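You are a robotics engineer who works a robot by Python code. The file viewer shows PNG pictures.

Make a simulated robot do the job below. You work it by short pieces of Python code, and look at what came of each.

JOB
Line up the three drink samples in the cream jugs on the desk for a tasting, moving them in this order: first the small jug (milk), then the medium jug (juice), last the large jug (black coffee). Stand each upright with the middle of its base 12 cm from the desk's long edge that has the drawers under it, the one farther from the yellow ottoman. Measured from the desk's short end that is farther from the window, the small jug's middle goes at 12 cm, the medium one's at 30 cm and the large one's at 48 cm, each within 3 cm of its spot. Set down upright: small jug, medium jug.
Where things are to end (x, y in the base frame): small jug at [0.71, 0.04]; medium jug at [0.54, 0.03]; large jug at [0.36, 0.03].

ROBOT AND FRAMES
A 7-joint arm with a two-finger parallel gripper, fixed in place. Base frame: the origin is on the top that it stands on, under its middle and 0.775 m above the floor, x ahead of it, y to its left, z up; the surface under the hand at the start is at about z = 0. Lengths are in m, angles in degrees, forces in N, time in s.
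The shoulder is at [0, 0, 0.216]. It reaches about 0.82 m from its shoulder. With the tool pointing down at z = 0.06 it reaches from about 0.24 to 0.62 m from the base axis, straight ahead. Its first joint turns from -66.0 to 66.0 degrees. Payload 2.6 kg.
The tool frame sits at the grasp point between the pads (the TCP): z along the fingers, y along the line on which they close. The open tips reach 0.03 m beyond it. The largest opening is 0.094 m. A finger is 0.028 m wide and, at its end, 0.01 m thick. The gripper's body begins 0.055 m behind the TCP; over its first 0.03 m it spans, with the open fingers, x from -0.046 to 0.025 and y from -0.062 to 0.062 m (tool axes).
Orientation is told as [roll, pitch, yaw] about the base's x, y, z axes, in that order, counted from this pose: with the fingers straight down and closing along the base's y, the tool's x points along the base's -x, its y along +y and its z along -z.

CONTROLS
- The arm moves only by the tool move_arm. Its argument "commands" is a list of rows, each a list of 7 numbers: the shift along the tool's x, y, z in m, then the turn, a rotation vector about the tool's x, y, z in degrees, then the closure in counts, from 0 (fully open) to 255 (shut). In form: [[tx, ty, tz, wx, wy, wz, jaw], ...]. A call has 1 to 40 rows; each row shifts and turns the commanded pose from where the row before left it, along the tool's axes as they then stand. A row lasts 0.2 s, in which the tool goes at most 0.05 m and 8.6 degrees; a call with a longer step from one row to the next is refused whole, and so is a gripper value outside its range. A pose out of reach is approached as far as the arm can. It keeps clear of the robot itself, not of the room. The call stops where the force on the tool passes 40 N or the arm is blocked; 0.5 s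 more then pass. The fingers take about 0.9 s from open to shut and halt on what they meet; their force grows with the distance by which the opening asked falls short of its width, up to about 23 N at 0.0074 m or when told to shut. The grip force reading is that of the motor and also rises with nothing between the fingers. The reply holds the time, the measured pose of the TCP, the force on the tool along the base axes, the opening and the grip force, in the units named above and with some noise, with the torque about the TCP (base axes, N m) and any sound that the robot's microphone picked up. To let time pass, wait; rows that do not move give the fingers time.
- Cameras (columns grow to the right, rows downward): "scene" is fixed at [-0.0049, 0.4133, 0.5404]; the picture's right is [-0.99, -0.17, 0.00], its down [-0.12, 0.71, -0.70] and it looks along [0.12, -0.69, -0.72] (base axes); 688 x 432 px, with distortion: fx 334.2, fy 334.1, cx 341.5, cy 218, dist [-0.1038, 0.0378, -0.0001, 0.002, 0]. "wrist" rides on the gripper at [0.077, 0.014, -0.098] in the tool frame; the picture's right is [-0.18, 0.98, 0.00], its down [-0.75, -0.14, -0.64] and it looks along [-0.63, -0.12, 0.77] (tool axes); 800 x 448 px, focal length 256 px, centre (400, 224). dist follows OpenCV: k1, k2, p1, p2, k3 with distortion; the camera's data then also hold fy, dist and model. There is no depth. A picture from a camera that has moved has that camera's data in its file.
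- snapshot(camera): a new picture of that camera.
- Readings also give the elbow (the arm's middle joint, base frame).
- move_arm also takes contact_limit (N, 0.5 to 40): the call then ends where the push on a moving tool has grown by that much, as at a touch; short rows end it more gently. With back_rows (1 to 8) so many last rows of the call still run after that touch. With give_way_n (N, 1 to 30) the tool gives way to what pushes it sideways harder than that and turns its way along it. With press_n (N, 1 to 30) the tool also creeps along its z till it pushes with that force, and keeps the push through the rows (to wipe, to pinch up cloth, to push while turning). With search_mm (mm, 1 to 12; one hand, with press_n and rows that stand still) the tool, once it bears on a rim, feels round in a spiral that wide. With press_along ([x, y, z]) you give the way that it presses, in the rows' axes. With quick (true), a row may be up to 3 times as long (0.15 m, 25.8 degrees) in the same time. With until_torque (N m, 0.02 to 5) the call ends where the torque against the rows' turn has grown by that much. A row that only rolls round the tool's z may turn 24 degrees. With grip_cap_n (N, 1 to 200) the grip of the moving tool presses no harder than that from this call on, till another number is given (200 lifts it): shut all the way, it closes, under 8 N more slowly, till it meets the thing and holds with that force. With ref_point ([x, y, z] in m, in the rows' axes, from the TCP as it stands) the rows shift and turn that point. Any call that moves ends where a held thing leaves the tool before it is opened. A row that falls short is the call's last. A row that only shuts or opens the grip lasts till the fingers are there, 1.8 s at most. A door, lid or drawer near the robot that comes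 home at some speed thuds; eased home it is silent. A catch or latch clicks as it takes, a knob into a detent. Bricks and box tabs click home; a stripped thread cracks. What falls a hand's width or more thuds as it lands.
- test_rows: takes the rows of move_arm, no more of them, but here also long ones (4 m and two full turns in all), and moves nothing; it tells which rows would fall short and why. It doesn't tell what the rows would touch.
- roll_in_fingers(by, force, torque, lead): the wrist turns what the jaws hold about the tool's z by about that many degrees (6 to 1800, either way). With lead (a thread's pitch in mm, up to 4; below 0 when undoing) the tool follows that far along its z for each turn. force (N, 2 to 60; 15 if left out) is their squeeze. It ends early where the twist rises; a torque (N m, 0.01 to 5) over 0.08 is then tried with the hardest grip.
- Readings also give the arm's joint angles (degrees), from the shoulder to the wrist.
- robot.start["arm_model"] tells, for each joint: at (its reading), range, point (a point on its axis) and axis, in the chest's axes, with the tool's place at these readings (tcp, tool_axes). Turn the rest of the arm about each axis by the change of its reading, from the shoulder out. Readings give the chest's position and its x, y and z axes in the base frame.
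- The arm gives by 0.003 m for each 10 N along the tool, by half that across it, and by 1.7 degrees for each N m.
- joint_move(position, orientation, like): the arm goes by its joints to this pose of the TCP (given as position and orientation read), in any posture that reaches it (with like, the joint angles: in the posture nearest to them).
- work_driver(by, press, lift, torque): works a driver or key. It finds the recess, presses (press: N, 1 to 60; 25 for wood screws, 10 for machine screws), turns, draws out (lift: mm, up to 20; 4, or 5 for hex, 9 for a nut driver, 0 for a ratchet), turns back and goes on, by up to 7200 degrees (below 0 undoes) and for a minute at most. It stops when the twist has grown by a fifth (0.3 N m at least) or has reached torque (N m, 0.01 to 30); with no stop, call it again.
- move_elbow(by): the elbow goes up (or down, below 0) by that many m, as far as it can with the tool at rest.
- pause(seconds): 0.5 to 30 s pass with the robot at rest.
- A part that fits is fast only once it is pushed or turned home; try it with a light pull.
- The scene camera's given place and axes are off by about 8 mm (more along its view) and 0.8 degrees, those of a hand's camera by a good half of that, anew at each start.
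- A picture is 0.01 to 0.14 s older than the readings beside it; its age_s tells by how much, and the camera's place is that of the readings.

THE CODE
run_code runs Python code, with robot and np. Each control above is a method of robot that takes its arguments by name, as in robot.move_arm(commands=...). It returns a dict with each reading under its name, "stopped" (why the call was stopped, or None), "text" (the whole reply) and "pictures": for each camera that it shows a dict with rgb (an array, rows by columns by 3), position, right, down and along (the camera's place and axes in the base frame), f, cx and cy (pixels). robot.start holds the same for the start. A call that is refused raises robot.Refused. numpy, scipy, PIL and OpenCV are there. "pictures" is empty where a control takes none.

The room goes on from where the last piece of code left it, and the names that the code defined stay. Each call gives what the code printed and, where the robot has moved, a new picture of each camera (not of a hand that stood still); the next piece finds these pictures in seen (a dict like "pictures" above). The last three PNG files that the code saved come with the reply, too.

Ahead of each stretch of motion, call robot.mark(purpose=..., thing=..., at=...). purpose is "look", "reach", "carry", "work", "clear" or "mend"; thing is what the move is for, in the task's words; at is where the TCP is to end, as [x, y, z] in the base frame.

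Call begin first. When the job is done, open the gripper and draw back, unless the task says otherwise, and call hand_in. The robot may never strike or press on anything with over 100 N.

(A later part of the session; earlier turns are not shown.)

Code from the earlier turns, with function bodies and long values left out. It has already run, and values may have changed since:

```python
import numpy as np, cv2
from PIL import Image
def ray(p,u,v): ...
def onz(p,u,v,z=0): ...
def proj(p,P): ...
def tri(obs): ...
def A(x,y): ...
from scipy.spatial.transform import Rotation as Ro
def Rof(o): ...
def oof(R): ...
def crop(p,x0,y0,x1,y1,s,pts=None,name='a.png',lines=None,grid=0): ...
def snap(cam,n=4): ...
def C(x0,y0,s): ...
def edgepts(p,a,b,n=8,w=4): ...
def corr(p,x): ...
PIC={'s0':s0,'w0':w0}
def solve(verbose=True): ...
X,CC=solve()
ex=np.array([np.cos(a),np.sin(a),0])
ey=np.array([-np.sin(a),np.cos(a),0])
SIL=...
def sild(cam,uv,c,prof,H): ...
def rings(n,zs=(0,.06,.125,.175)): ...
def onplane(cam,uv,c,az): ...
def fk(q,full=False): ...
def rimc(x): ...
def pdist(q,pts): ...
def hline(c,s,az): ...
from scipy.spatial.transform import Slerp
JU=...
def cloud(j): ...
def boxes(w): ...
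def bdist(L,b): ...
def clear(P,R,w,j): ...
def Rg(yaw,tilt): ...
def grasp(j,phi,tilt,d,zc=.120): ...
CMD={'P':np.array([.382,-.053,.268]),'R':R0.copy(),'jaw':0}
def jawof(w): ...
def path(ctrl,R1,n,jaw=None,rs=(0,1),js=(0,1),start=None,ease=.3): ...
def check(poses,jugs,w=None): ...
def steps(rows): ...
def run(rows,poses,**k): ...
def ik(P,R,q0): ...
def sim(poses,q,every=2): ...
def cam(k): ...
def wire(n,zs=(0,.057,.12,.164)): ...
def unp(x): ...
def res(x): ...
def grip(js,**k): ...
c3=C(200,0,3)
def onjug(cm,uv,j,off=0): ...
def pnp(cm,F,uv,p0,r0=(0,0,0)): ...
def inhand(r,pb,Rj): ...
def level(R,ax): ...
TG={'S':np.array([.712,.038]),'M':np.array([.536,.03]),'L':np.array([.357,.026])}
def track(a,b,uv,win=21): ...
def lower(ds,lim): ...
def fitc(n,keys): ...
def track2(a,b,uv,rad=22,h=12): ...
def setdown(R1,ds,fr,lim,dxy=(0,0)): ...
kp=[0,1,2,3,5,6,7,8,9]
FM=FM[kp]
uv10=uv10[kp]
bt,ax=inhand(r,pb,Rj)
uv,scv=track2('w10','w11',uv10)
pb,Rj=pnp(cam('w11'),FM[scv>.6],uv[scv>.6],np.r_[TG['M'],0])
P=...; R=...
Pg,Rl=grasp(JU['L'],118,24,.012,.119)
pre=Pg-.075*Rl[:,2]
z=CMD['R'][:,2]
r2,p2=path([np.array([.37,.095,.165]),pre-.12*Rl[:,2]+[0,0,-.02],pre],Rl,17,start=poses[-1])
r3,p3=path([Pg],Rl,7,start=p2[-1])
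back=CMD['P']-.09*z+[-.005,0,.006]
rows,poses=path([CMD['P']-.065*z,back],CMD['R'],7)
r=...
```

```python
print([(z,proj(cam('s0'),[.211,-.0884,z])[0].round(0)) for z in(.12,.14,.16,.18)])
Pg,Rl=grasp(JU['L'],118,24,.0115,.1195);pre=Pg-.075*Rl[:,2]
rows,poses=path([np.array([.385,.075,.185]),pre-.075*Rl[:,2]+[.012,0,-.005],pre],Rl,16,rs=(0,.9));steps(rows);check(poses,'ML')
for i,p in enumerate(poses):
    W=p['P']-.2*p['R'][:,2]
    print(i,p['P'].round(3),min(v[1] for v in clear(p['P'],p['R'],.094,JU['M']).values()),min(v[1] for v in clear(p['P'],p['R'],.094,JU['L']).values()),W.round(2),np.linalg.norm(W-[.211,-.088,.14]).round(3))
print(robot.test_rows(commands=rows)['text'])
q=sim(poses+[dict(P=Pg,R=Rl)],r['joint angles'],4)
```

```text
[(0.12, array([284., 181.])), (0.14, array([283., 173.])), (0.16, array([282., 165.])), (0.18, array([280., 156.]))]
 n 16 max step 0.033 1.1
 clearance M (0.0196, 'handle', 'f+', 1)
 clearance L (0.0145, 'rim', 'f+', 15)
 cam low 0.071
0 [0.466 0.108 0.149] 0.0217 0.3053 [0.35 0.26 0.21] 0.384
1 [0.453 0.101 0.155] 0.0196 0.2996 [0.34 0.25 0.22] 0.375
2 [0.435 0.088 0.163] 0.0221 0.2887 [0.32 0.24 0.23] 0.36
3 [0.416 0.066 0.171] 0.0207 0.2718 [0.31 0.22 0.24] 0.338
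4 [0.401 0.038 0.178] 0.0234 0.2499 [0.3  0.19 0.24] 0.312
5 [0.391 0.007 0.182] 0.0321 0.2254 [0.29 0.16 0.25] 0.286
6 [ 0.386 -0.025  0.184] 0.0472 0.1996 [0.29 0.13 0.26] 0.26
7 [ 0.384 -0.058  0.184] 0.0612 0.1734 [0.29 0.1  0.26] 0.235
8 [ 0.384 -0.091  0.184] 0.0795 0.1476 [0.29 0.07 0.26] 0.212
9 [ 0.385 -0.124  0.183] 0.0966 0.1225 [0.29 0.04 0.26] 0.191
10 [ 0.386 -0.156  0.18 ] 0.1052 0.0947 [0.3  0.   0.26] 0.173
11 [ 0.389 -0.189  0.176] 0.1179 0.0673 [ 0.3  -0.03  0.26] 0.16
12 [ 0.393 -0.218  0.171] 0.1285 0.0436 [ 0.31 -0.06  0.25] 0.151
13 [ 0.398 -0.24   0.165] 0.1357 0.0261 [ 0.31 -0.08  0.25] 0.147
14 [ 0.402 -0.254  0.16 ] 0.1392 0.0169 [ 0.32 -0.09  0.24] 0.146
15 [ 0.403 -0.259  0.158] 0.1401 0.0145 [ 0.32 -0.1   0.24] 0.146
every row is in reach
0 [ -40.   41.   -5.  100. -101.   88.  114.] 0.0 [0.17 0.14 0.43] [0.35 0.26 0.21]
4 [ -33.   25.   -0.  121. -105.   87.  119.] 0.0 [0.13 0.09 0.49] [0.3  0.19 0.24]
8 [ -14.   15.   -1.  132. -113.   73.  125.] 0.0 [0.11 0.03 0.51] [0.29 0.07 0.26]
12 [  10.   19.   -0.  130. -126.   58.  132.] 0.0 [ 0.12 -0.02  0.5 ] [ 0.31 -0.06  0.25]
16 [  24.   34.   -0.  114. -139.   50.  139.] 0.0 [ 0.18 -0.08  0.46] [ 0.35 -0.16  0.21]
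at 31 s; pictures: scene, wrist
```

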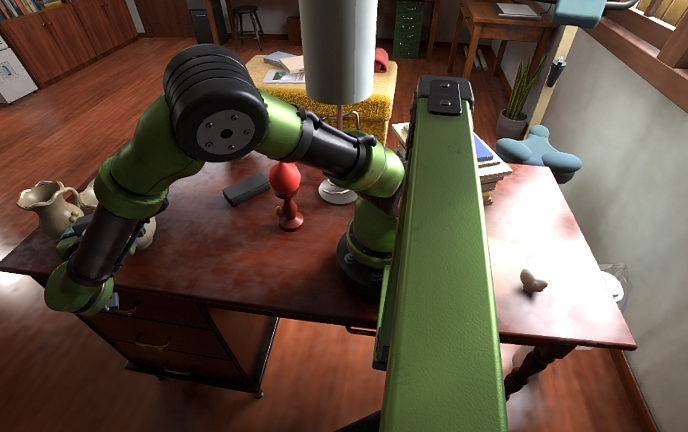

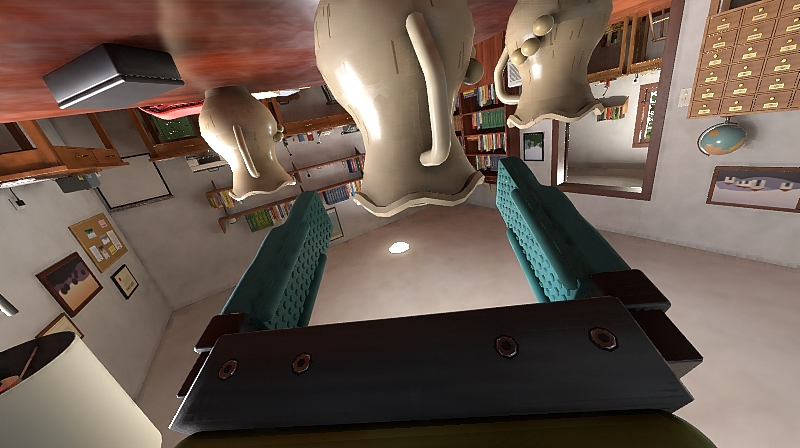

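```python
rows,poses=path([np.array([.378,.078,.185]),pre-.075*Rl[:,2]+[.012,0,-.005],pre],Rl,16,rs=(0,.9));check(poses,'ML')
robot.mark(purpose='reach',thing='large jug',at=Pg.round(3).tolist())
r=run(rows,poses)
PIC['w13'],_=snap('wrist');PIC['s13'],_=snap('scene')
crop(cam('w13'),200,0,620,340,3,None,'a.png',lines=wire('L'),grid=50)
crop(cam('s13'),0,20,400,280,3,None,'b.png',lines=wire('S')+wire('M'),grid=20)
```

```text
clearance M (0.0204, 'handle', 'f+', 1)
 clearance L (0.0145, 'rim', 'f+', 15)
 cam low 0.071
clock: 34.7
position: [0.4032, -0.2585, 0.1589]
orientation: [0.1, -65.9, -62.1]
wrist_force: [-0.2, 0.0, 0.6]
torque: [-0.02, -0.01, 0.02]
width: 0.0939
grip_force: 0.1
joint angles: [-15.8, 28.3, -37.5, 125.2, -127.9, 38.8, 150.1]
elbow: [0.1662, 0.0309, 0.481]
joints allow a turn about the tool's z of: [30.0, -360.0]
chest position: [-0.0009, -0.0002, 0.2151]
chest axes: [[1.0, 0.0, 0.0], [0.0, 1.0, 0.0], [0.0, 0.0, 1.0]]
err [0.     0.0004 0.0007] [ 0.1074  0.0109 -0.0087]
at 35 s; pictures: scene, wrist, a.png, b.png
```

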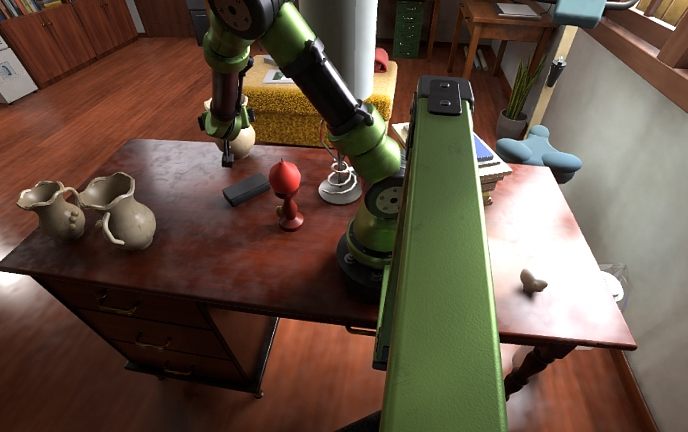

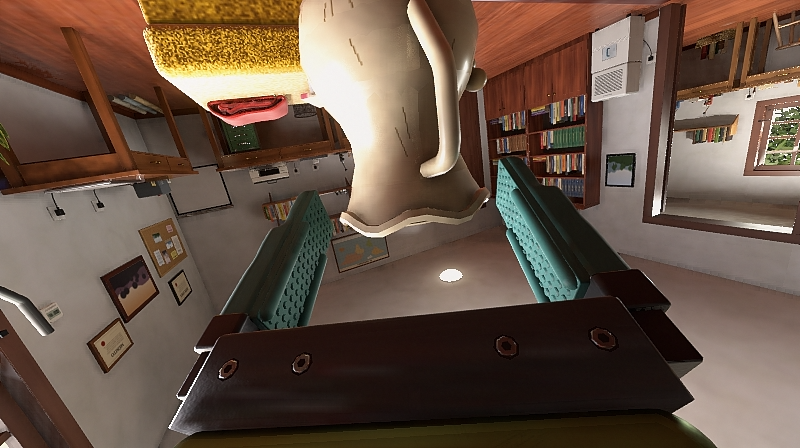

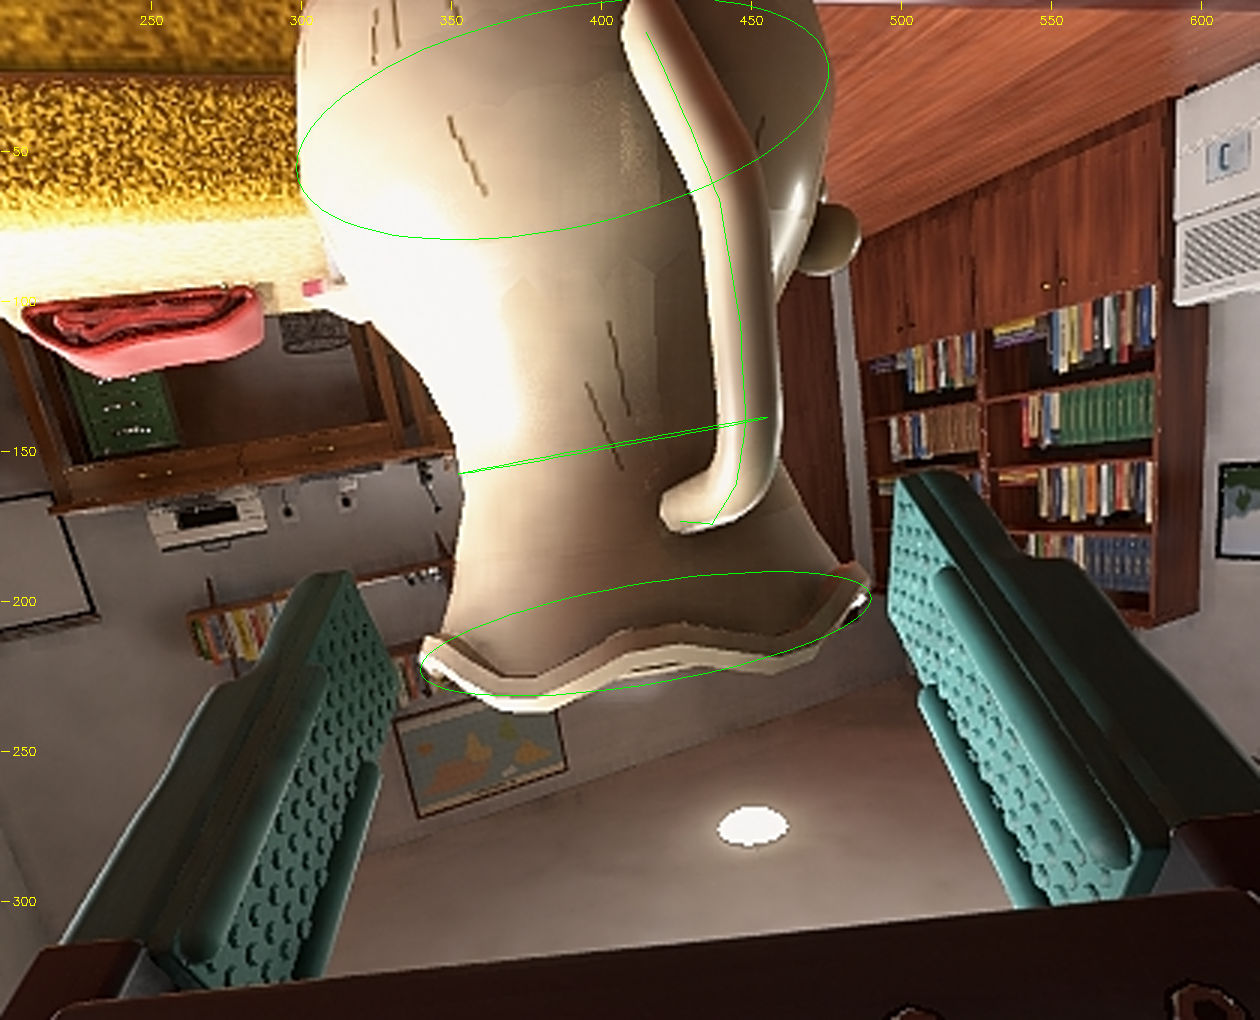

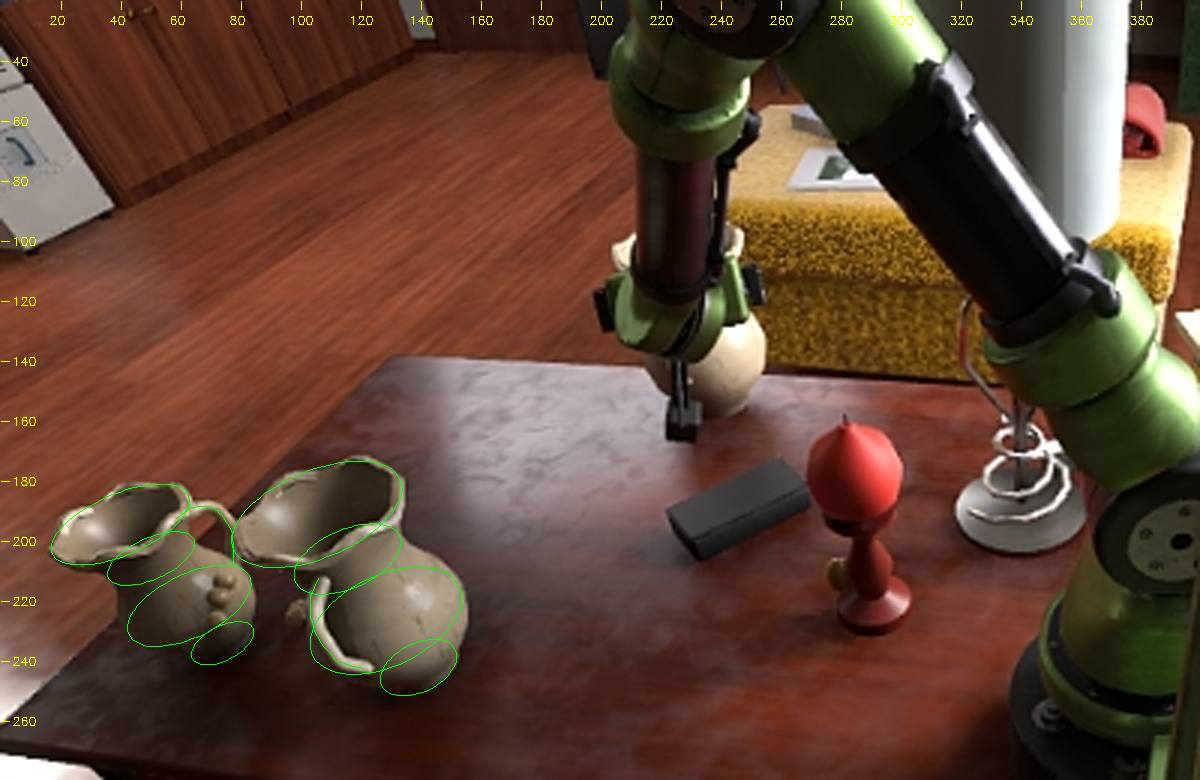

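```python
SIL['L'].append(('w13',[c3(*q) for q in [(303,10),(297,80),(301,180),(330,260),(375,325),(420,370),(450,425),(462,490),(455,570),(448,620),(812,15),(831,65),(834,110),(822,185),(783,295),(795,485),(825,545)]]))
x=fitc('L',('w0','w7','w13'));JU['L'].update(c=x[:2],s=x[2])
Pg,Rl=grasp(JU['L'],118,24,.0115,.1195)
rows,poses=path([Pg],Rl,8);steps(rows);check(poses,'L');print(Pg,clear(Pg,Rl,.083,JU['L']))
t=robot.test_rows(commands=rows)['text'];print(t)
if 'every row' in t and np.linalg.norm(x[:2]-[.4433,-.3344])<.003:
    r=run(rows,poses)
    PIC['w14'],_=snap('wrist')
    crop(cam('w14'),200,0,620,340,3,None,'a.png',lines=wire('L'),grid=50)
```

```text
L [ 0.4433 -0.3339  1.0036] 0.87
 n 8 max step 0.012 0.0
 clearance L (0.0025, 'rim', 'palm', 7)
 cam low 0.062
[ 0.4354 -0.319   0.1275] {'body': ('F-', 0.0001), 'rim': ('palm', 0.0025), 'handle': ('palm', 0.005), 'beads': ('f+', 0.0073)}
every row is in reach
clock: 36.8
position: [0.4359, -0.3184, 0.1285]
orientation: [0.1, -65.9, -62.1]
wrist_force: [-0.5, -0.3, 0.6]
torque: [0.03, -0.02, 0.01]
width: 0.0939
grip_force: 0.0
joint angles: [1.5, 37.2, -27.5, 114.0, -136.2, 37.2, 155.0]
elbow: [0.2074, -0.0203, 0.4463]
joints allow a turn about the tool's z of: [60.0, -360.0]
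chest position: [-0.0009, -0.0002, 0.2151]
chest axes: [[1.0, 0.0, 0.0], [0.0, 1.0, 0.0], [0.0, 0.0, 1.0]]
err [0.0005 0.0006 0.001 ] [ 0.1074  0.0109 -0.0087]
at 37 s; pictures: scene, wrist, a.png
```

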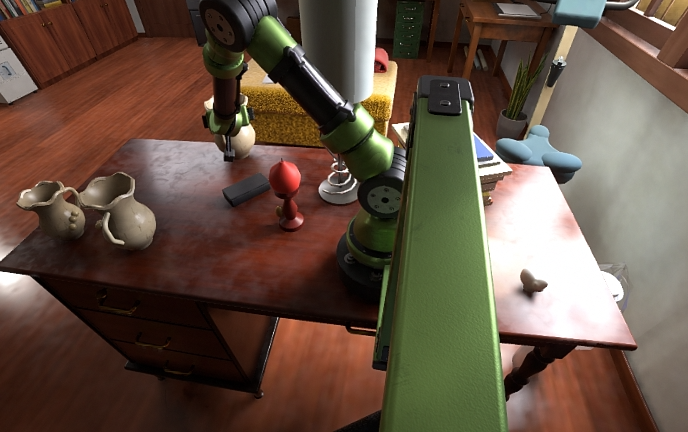

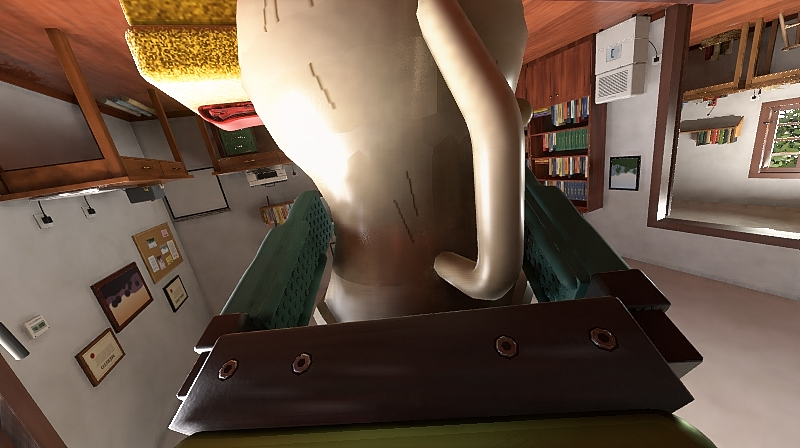

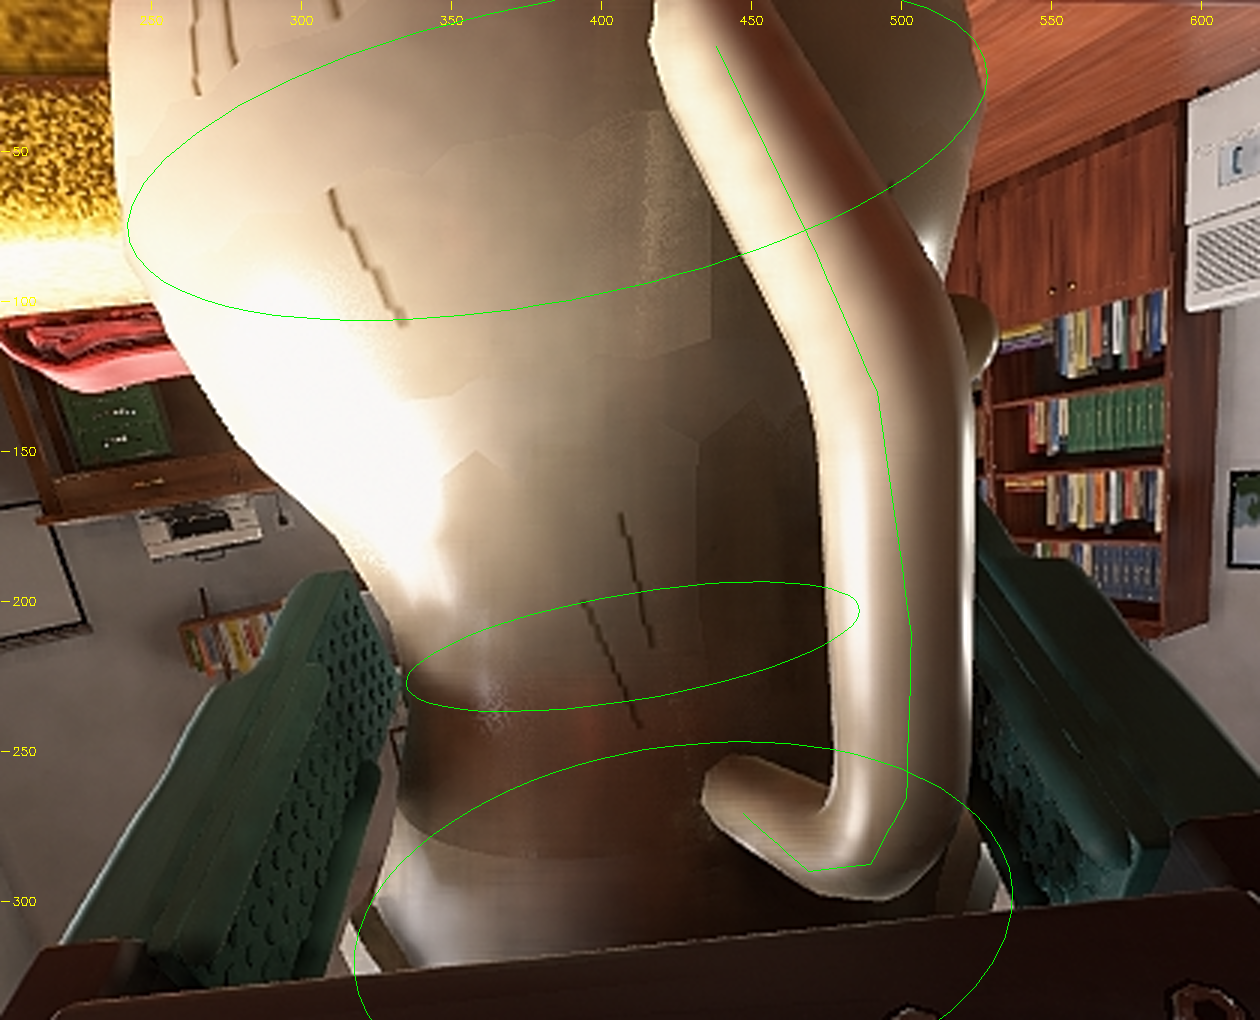

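```python
r=grip([255])
PIC['w15'],_=snap('wrist')
crop(cam('w15'),200,0,620,340,3,None,'a.png',lines=wire('L'),grid=50)
fa=[(332,190),(403,324),(621,515),(652,645),(586,603),(637,725),(197,93),(236,62),(337,17),(703,790),(370,268)]
j=JU['L'];uv14=np.array([c3(*q) for q in fa]);FL=np.array([onjug(cam('w14'),q,j) for q in uv14])-np.r_[j['c'],0]
uv15,scv=track2('w14','w15',uv14);print((uv15-uv14).round(1).T,scv)
pb,Rj=pnp(cam('w15'),FL,uv15,np.r_[j['c'],0])
print('neck in tool',CMD['R'].T@(pb+Rj.apply([0,0,.118*j['s']])-np.array(r['position'])))
```

```text
clock: 37.8
position: [0.4356, -0.3188, 0.1282]
orientation: [0.1, -65.9, -62.1]
wrist_force: [-0.5, 0.6, -0.5]
mean force: [-0.58, 0.24, 0.24]
torque: [0.03, -0.02, 0.0]
width: 0.0864
grip_force: 21.9
joint angles: [1.5, 37.2, -27.4, 114.1, -136.4, 37.3, 155.2]
elbow: [0.2074, -0.0203, 0.4463]
joints allow a turn about the tool's z of: [60.0, -360.0]
chest position: [-0.0009, -0.0002, 0.2151]
chest axes: [[1.0, 0.0, 0.0], [0.0, 1.0, 0.0], [0.0, 0.0, 1.0]]
[[3. 2. 1. 1. 1. 1. 3. 3. 3. 1. 2.]
 [3. 2. 1. 0. 1. 0. 3. 3. 3. 1. 2.]] [0.9063 0.9708 0.8833 0.857  0.8902 0.8485 0.917  0.9323 0.8169 0.8501
 0.9624]
base [ 0.4435 -0.3343  0.    ] rot [-0.0606 -0.0374 -0.0428] axis [-0.0007  0.0011  1.    ] lean 0.1 res 0.23
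neck in tool [ 0.0019 -0.0003  0.0198]
at 38 s; pictures: scene, wrist, a.png
```

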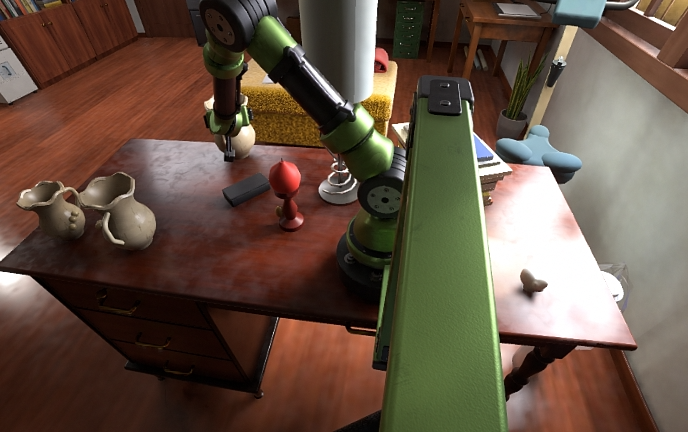

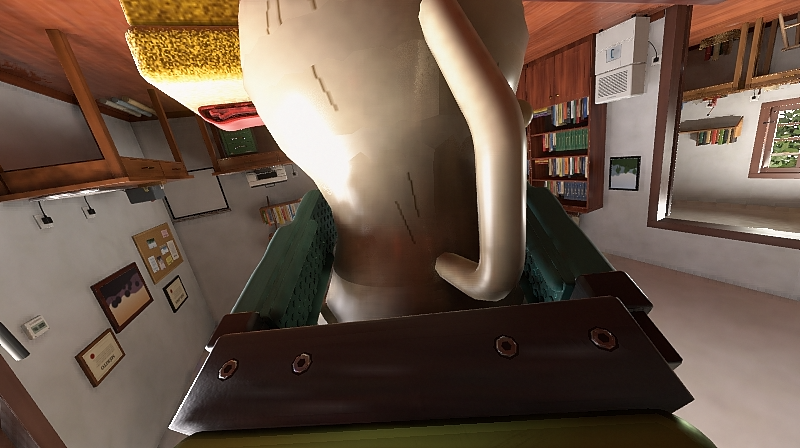

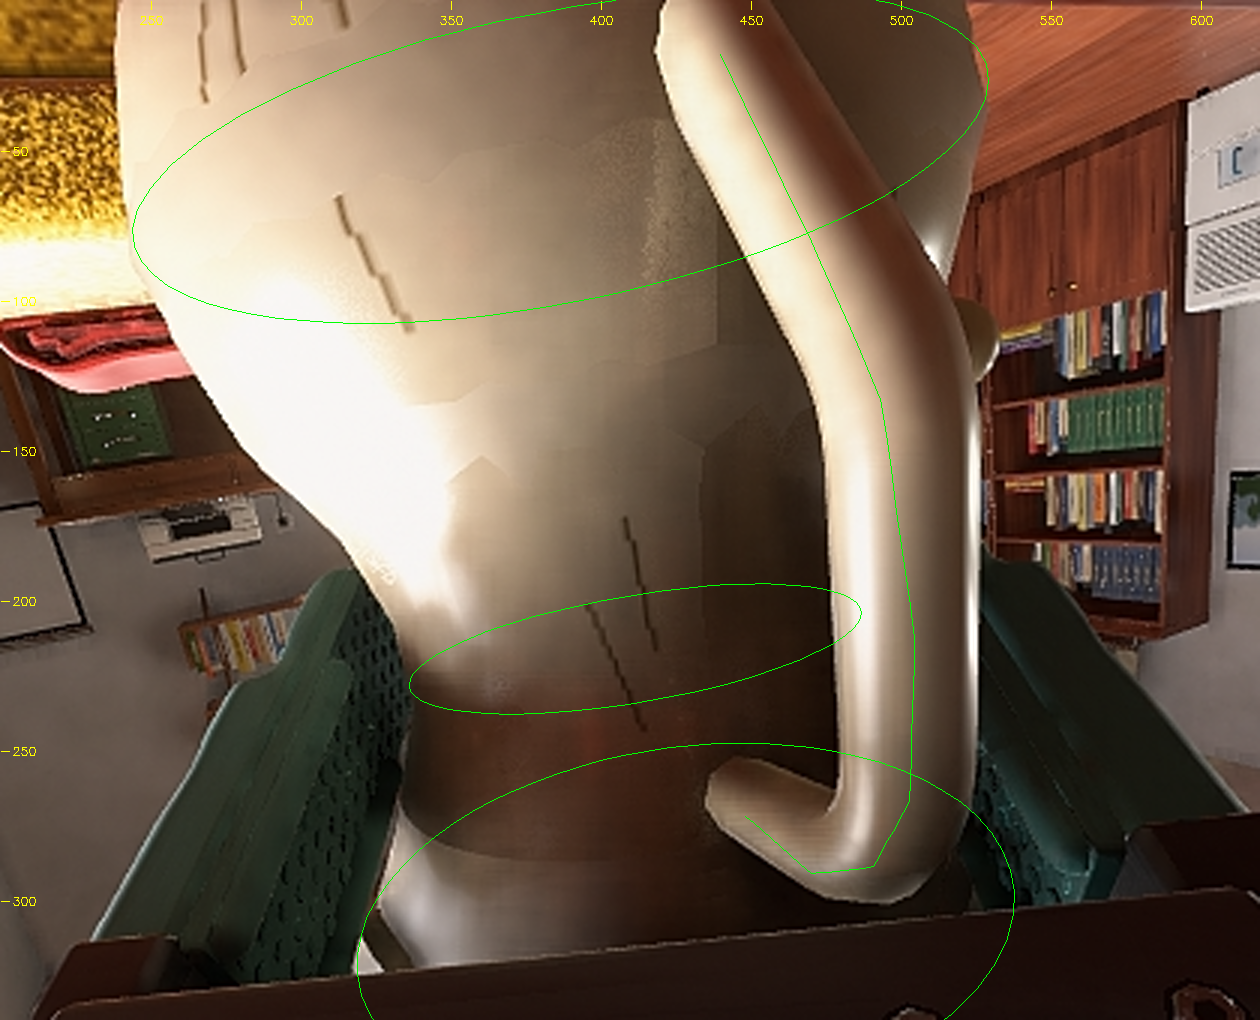

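```python
bt,ax=inhand(r,pb,Rj)
R1=Rg(-62,20)
Pp=np.r_[TG['L'],0]-CMD['R']@bt
robot.mark(purpose='carry',thing='large jug',at=Pp.round(3).tolist())
rows,poses=path([CMD['P']+[0,0,.015],CMD['P']+[0,.004,.026]],R1,6,rs=(.15,1));steps(rows)
r=run(rows,poses)
PIC['w16'],_=snap('wrist')
crop(cam('w16'),200,0,620,340,3,None,'a.png',grid=50)
uv16,scv=track2('w15','w16',uv15,rad=30);print((uv16-uv15).round(1).T,scv)
pb,Rj=pnp(cam('w16'),FL[scv>.6],uv16[scv>.6],np.r_[j['c'],0.02])
print('neck in tool',CMD['R'].T@(pb+Rj.apply([0,0,.118*j['s']])-np.array(r['position'])))
```

```text
n 6 max step 0.006 1.2
clock: 39.5
position: [0.4337, -0.3137, 0.1524]
orientation: [0.6, -69.8, -62.5]
wrist_force: [-0.8, 0.5, -9.4]
torque: [0.08, 0.02, -0.02]
width: 0.0863
grip_force: 21.5
joint angles: [-0.5, 34.7, -28.5, 115.6, -137.6, 41.5, 153.6]
elbow: [0.1984, -0.0108, 0.4578]
joints allow a turn about the tool's z of: [60.0, -360.0]
chest position: [-0.0009, -0.0002, 0.2151]
chest axes: [[1.0, 0.0, -0.0001], [0.0, 1.0, 0.0001], [0.0001, -0.0001, 1.0]]
err [-0.0017  0.0013 -0.0011] [ 0.273  -0.0894  0.0635]
[[ -5.  -2.   2.   1.   1.   1. -12. -11.  -7.   1.  -3.]
 [ 11.  13.  10.   7.   8.   7.   4.   5.   5.   7.  13.]] [0.9518 0.9326 0.8865 0.8431 0.9253 0.8432 0.8655 0.872  0.8035 0.8208
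 0.9226]
base [ 0.4433 -0.3243  0.0245] rot [ 1.8577  0.4313 -0.2191] axis [ 0.0075 -0.0324  0.9994] lean 1.9 res 0.37
neck in tool [0.0029 0.0025 0.0198]
at 39 s; pictures: scene, wrist, a.png
```

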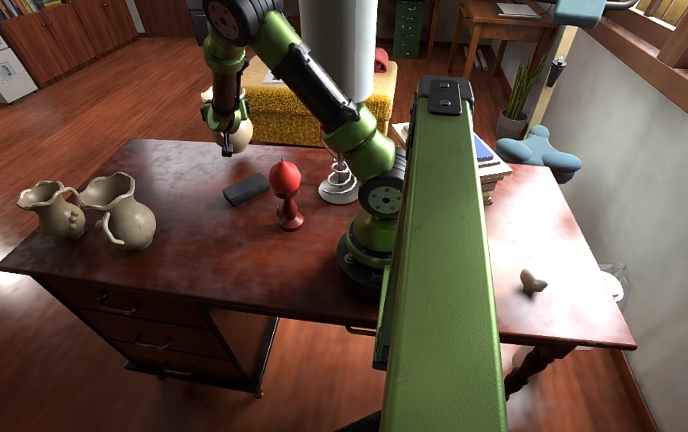

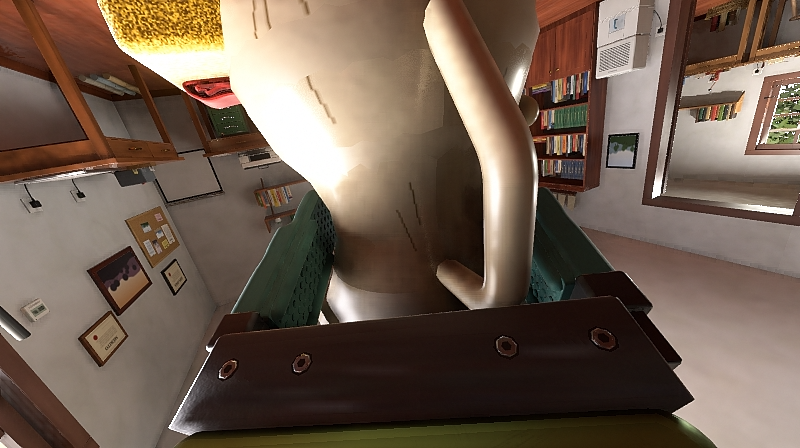

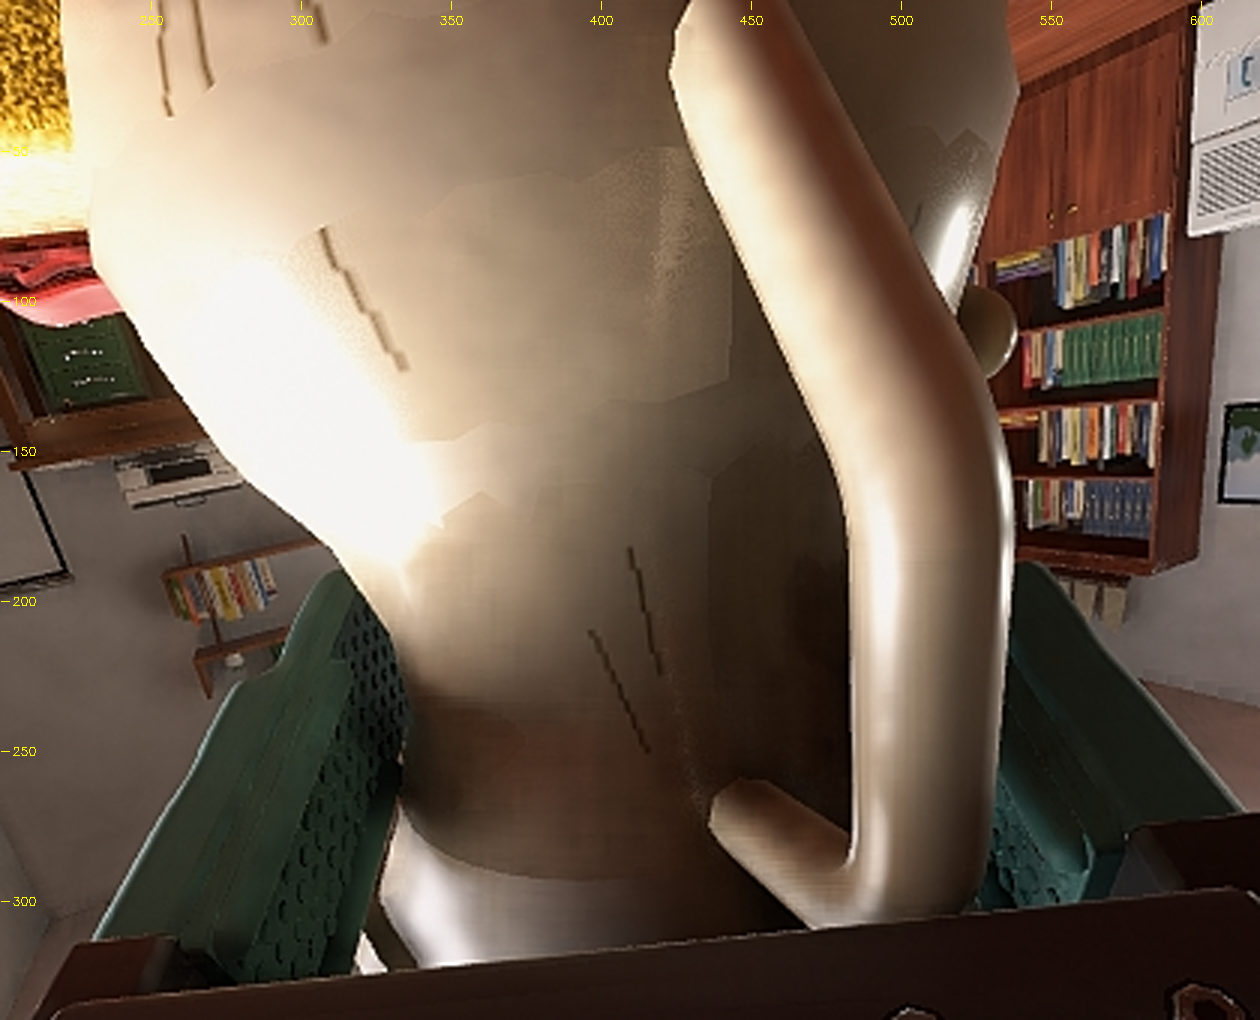

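```python
bt,ax=inhand(r,pb,Rj)
Rp=level(CMD['R'],ax);Pp=np.r_[TG['L'],0]-Rp@bt
P0=CMD['P'];dv=(Pp-P0)*[1,1,0]
rows,poses=path([P0+.08*dv+[0,0,.04],Pp+[0,0,.07]-.01*dv,Pp+[0,0,.011]],Rp,23,rs=(0,.7));steps(rows);check(poses,'M',.086)
Bs=np.array([p['P']+p['R']@bt for p in poses]);print(Bs.round(3)[::2])
print('wrist-candle',min(np.linalg.norm(p['P']-.2*p['R'][:,2]-[.211,-.088,.14]) for p in poses))
t=robot.test_rows(commands=rows)['text'];print(t)
ok=Bs[(Bs[:,1]>-.25)&(Bs[:,1]<-.08),2].min()>.05
if 'every row' in t and ok:
    r=run(rows,poses)
    PIC['w17'],_=snap('wrist')
    uv17,scv=track2('w16','w17',uv16,rad=25);print((uv17-uv16).round(1).T,scv)
    pb,Rj=pnp(cam('w17'),FL[scv>.6],uv17[scv>.6],np.r_[TG['L'],0.01])
```

```text
n 23 max step 0.022 0.2
 clearance M (0.0713, 'rim', 'f+', 17)
 cam low 0.061
[[ 0.444 -0.325  0.028]
 [ 0.441 -0.31   0.04 ]
 [ 0.433 -0.279  0.053]
 [ 0.423 -0.239  0.061]
 [ 0.413 -0.197  0.066]
 [ 0.402 -0.154  0.068]
 [ 0.391 -0.112  0.068]
 [ 0.381 -0.069  0.065]
 [ 0.37  -0.027  0.058]
 [ 0.361  0.008  0.042]
 [ 0.357  0.024  0.021]
 [ 0.357  0.026  0.011]]
wrist-candle 0.16384546342212802
every row is in reach
clock: 44.4
position: [0.3483, 0.0409, 0.1383]
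orientation: [-1.3, -71.4, -61.0]
wrist_force: [0.3, 0.3, -9.3]
torque: [0.11, 0.05, -0.01]
width: 0.0862
grip_force: 21.8
joint angles: [-47.4, 30.0, -9.6, 125.5, -95.2, 87.7, 127.6]
elbow: [0.1262, 0.1284, 0.4713]
joints allow a turn about the tool's z of: [40.0, -300.0]
chest position: [-0.0009, -0.0002, 0.2151]
chest axes: [[1.0, 0.0, -0.0001], [0.0, 1.0, 0.0], [0.0001, 0.0, 1.0]]
err [ 0.0018  0.0002 -0.0001] [ 0.1518  0.2216 -0.2294]
[[0. 0. 0. 0. 0. 0. 0. 0. 0. 0. 0.]
 [0. 0. 0. 0. 0. 0. 0. 0. 0. 0. 0.]] [0.9777 0.9769 0.9668 0.942  0.9747 0.8651 0.9868 0.9818 0.9842 0.8296
 0.9866]
base [0.3548 0.0268 0.0107] rot [ 0.182   0.2697 -0.4293] axis [ 0.0047 -0.0032  1.    ] lean 0.3 res 0.37
at 44 s; pictures: scene, wrist
```

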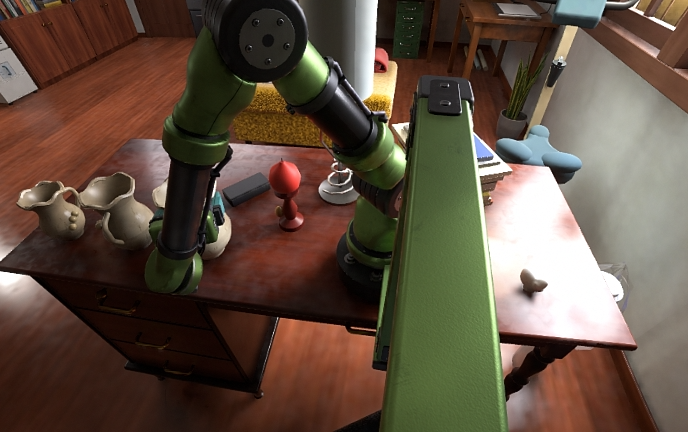

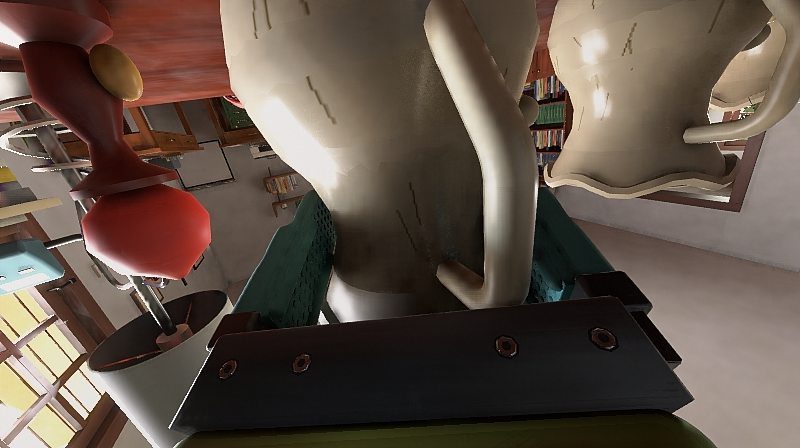

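```python
r=lower([.004,.003,.002,.0015,.001,.001,.001,.001,.001,.001],9)
PIC['w18'],_=snap('wrist')
uv18,scv=track2('w17','w18',uv17,rad=25);print((uv18-uv17).round(1).T,scv)
pb,Rj=pnp(cam('w18'),FL[scv>.6],uv18[scv>.6],np.r_[TG['L'],0.0])
JU['L'].update(c=pb[:2].copy(),az=97.6)
print(clear(CMD['P'],CMD['R'],.094,JU['L']))
z=CMD['R'][:,2];back=CMD['P']-.105*z+[0,0,.07]
rows,poses=path([CMD['P']-.05*z,CMD['P']-.10*z,back],CMD['R'],10,start=dict(CMD,jaw=0));steps(rows);check(poses,'ML')
print([min(v[1] for v in clear(p['P'],p['R'],.094,JU['L']).values()) for p in poses],back)
print(robot.test_rows(commands=rows)['text'])
```

```text
clock: 46.5
position: [0.3472, 0.0406, 0.1279]
orientation: [-1.3, -71.4, -60.9]
wrist_force: [0.3, 0.3, -8.4]
torque: [0.17, 0.09, 0.03]
width: 0.0863
grip_force: 21.1
joint angles: [-47.1, 31.9, -9.1, 125.5, -95.2, 86.9, 129.7]
elbow: [0.1331, 0.1335, 0.4665]
joints allow a turn about the tool's z of: [40.0, -300.0]
chest position: [-0.0009, -0.0002, 0.2151]
chest axes: [[1.0, 0.0, -0.0001], [0.0, 1.0, 0.0], [0.0001, 0.0, 1.0]]
stopped in row 8: the force on the tool changed by as much as was asked; the commanded pose now lies on the row's line, as far along as the tool got
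[[0. 0. 0. 0. 0. 0. 1. 1. 0. 0. 0.]
 [1. 1. 0. 0. 0. 0. 2. 2. 1. 0. 0.]] [0.9195 0.9471 0.939  0.9459 0.9639 0.9076 0.8992 0.9215 0.9337 0.9133
 0.9611]
base [0.3544 0.0257 0.0005] rot [-0.2134  0.299  -0.0592] axis [0.0052 0.0037 1.    ] lean 0.4 res 0.44
{'body': ('F-', 0.0037), 'rim': ('palm', 0.0047), 'handle': ('palm', 0.0025), 'beads': ('f+', 0.0093)}
 n 10 max step 0.021 0.0
 clearance M (0.0753, 'rim', 'f+', 0)
 clearance L (0.0038, 'body', 'F-', 0)
 cam low 0.052
[0.0038, 0.0044, 0.0068, 0.0105, 0.0195, 0.0303, 0.041, 0.0497, 0.0577, 0.0611] [0.3006 0.1287 0.231 ]
every row is in reach
at 47 s; pictures: scene, wrist
```

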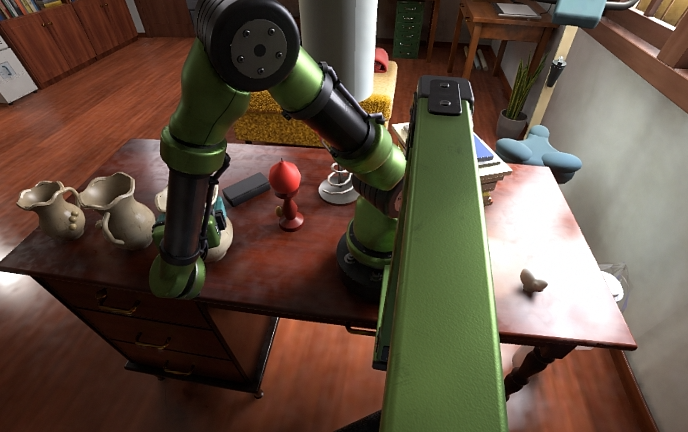

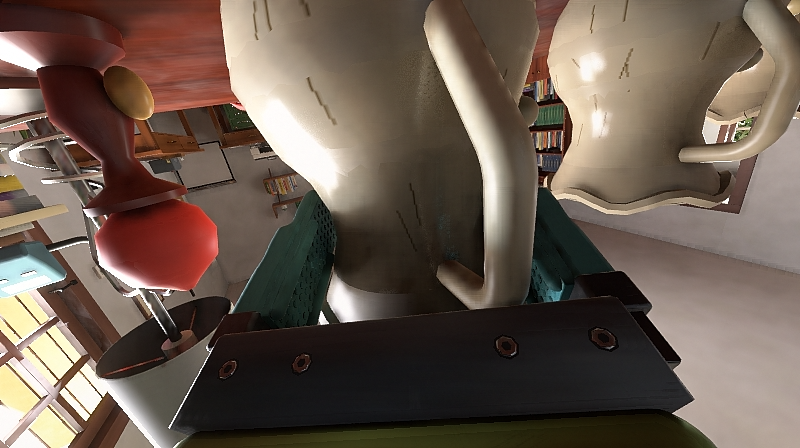

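```python
robot.mark(purpose='clear',thing='large jug',at=back.round(3).tolist())
r=grip([0])
if r['width']>.092: r=run(rows,poses)
PIC['w19'],_=snap('wrist');PIC['s19'],_=snap('scene')
crop(cam('w19'),0,0,800,448,2,None,'a.png',lines=wire('L')+wire('M'))
crop(cam('s19'),0,120,400,320,4,None,'b.png',lines=wire('S')+wire('M')+wire('L'),grid=20)
d=np.abs(PIC['s19']['rgb'].astype(int)-PIC['s0']['rgb']).clip(0,85)*3
Image.fromarray(d.astype(np.uint8)).resize((1376,864)).save('c.png')
for n,g in(('S',(.71,.04)),('M',(.54,.03)),('L',(.36,.03))):
    c=JU[n]['c'];print(n,c,'off given',np.linalg.norm(c-g).round(4),'from end',round(X[13]-c@ex[:2],3),'from edge',round(X[15]-c@ey[:2],3))
```

```text
clock: 47.3
position: [0.3473, 0.0406, 0.1282]
orientation: [-1.2, -71.4, -61.1]
wrist_force: [-0.5, 0.0, -1.3]
mean force: [-0.48, -0.08, -2.5]
torque: [0.01, 0.01, -0.02]
width: 0.0939
grip_force: 0.0
joint angles: [-47.1, 31.9, -9.1, 125.5, -95.2, 86.9, 129.6]
elbow: [0.1307, 0.1326, 0.4629]
joints allow a turn about the tool's z of: [40.0, -300.0]
chest position: [-0.0009, -0.0002, 0.2151]
chest axes: [[1.0, 0.0, 0.0], [0.0, 1.0, 0.0], [0.0, 0.0, 1.0]]
clock: 49.6
position: [0.3015, 0.1302, 0.2303]
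orientation: [-1.3, -71.5, -60.9]
wrist_force: [-0.7, -0.6, -0.3]
torque: [-0.02, -0.03, 0.02]
width: 0.0939
grip_force: 0.0
joint angles: [-50.9, 19.7, 4.0, 116.5, -97.4, 116.1, 103.1]
elbow: [0.0824, 0.1047, 0.4992]
joints allow a turn about the tool's z of: [70.0, -270.0]
chest position: [-0.0009, -0.0002, 0.2151]
chest axes: [[1.0, 0.0, 0.0], [0.0, 1.0, 0.0], [0.0, 0.0, 1.0]]
err [ 0.0009  0.0015 -0.0007] [ 0.0642  0.173  -0.1295]
S [0.714  0.0378] off given 0.0045 from end 0.115 from edge 0.114
M [0.5355 0.0308] off given 0.0046 from end 0.294 from edge 0.114
L [0.3544 0.0257] off given 0.0071 from end 0.475 from edge 0.112
at 50 s; pictures: scene, wrist, a.png, b.png, c.png
```

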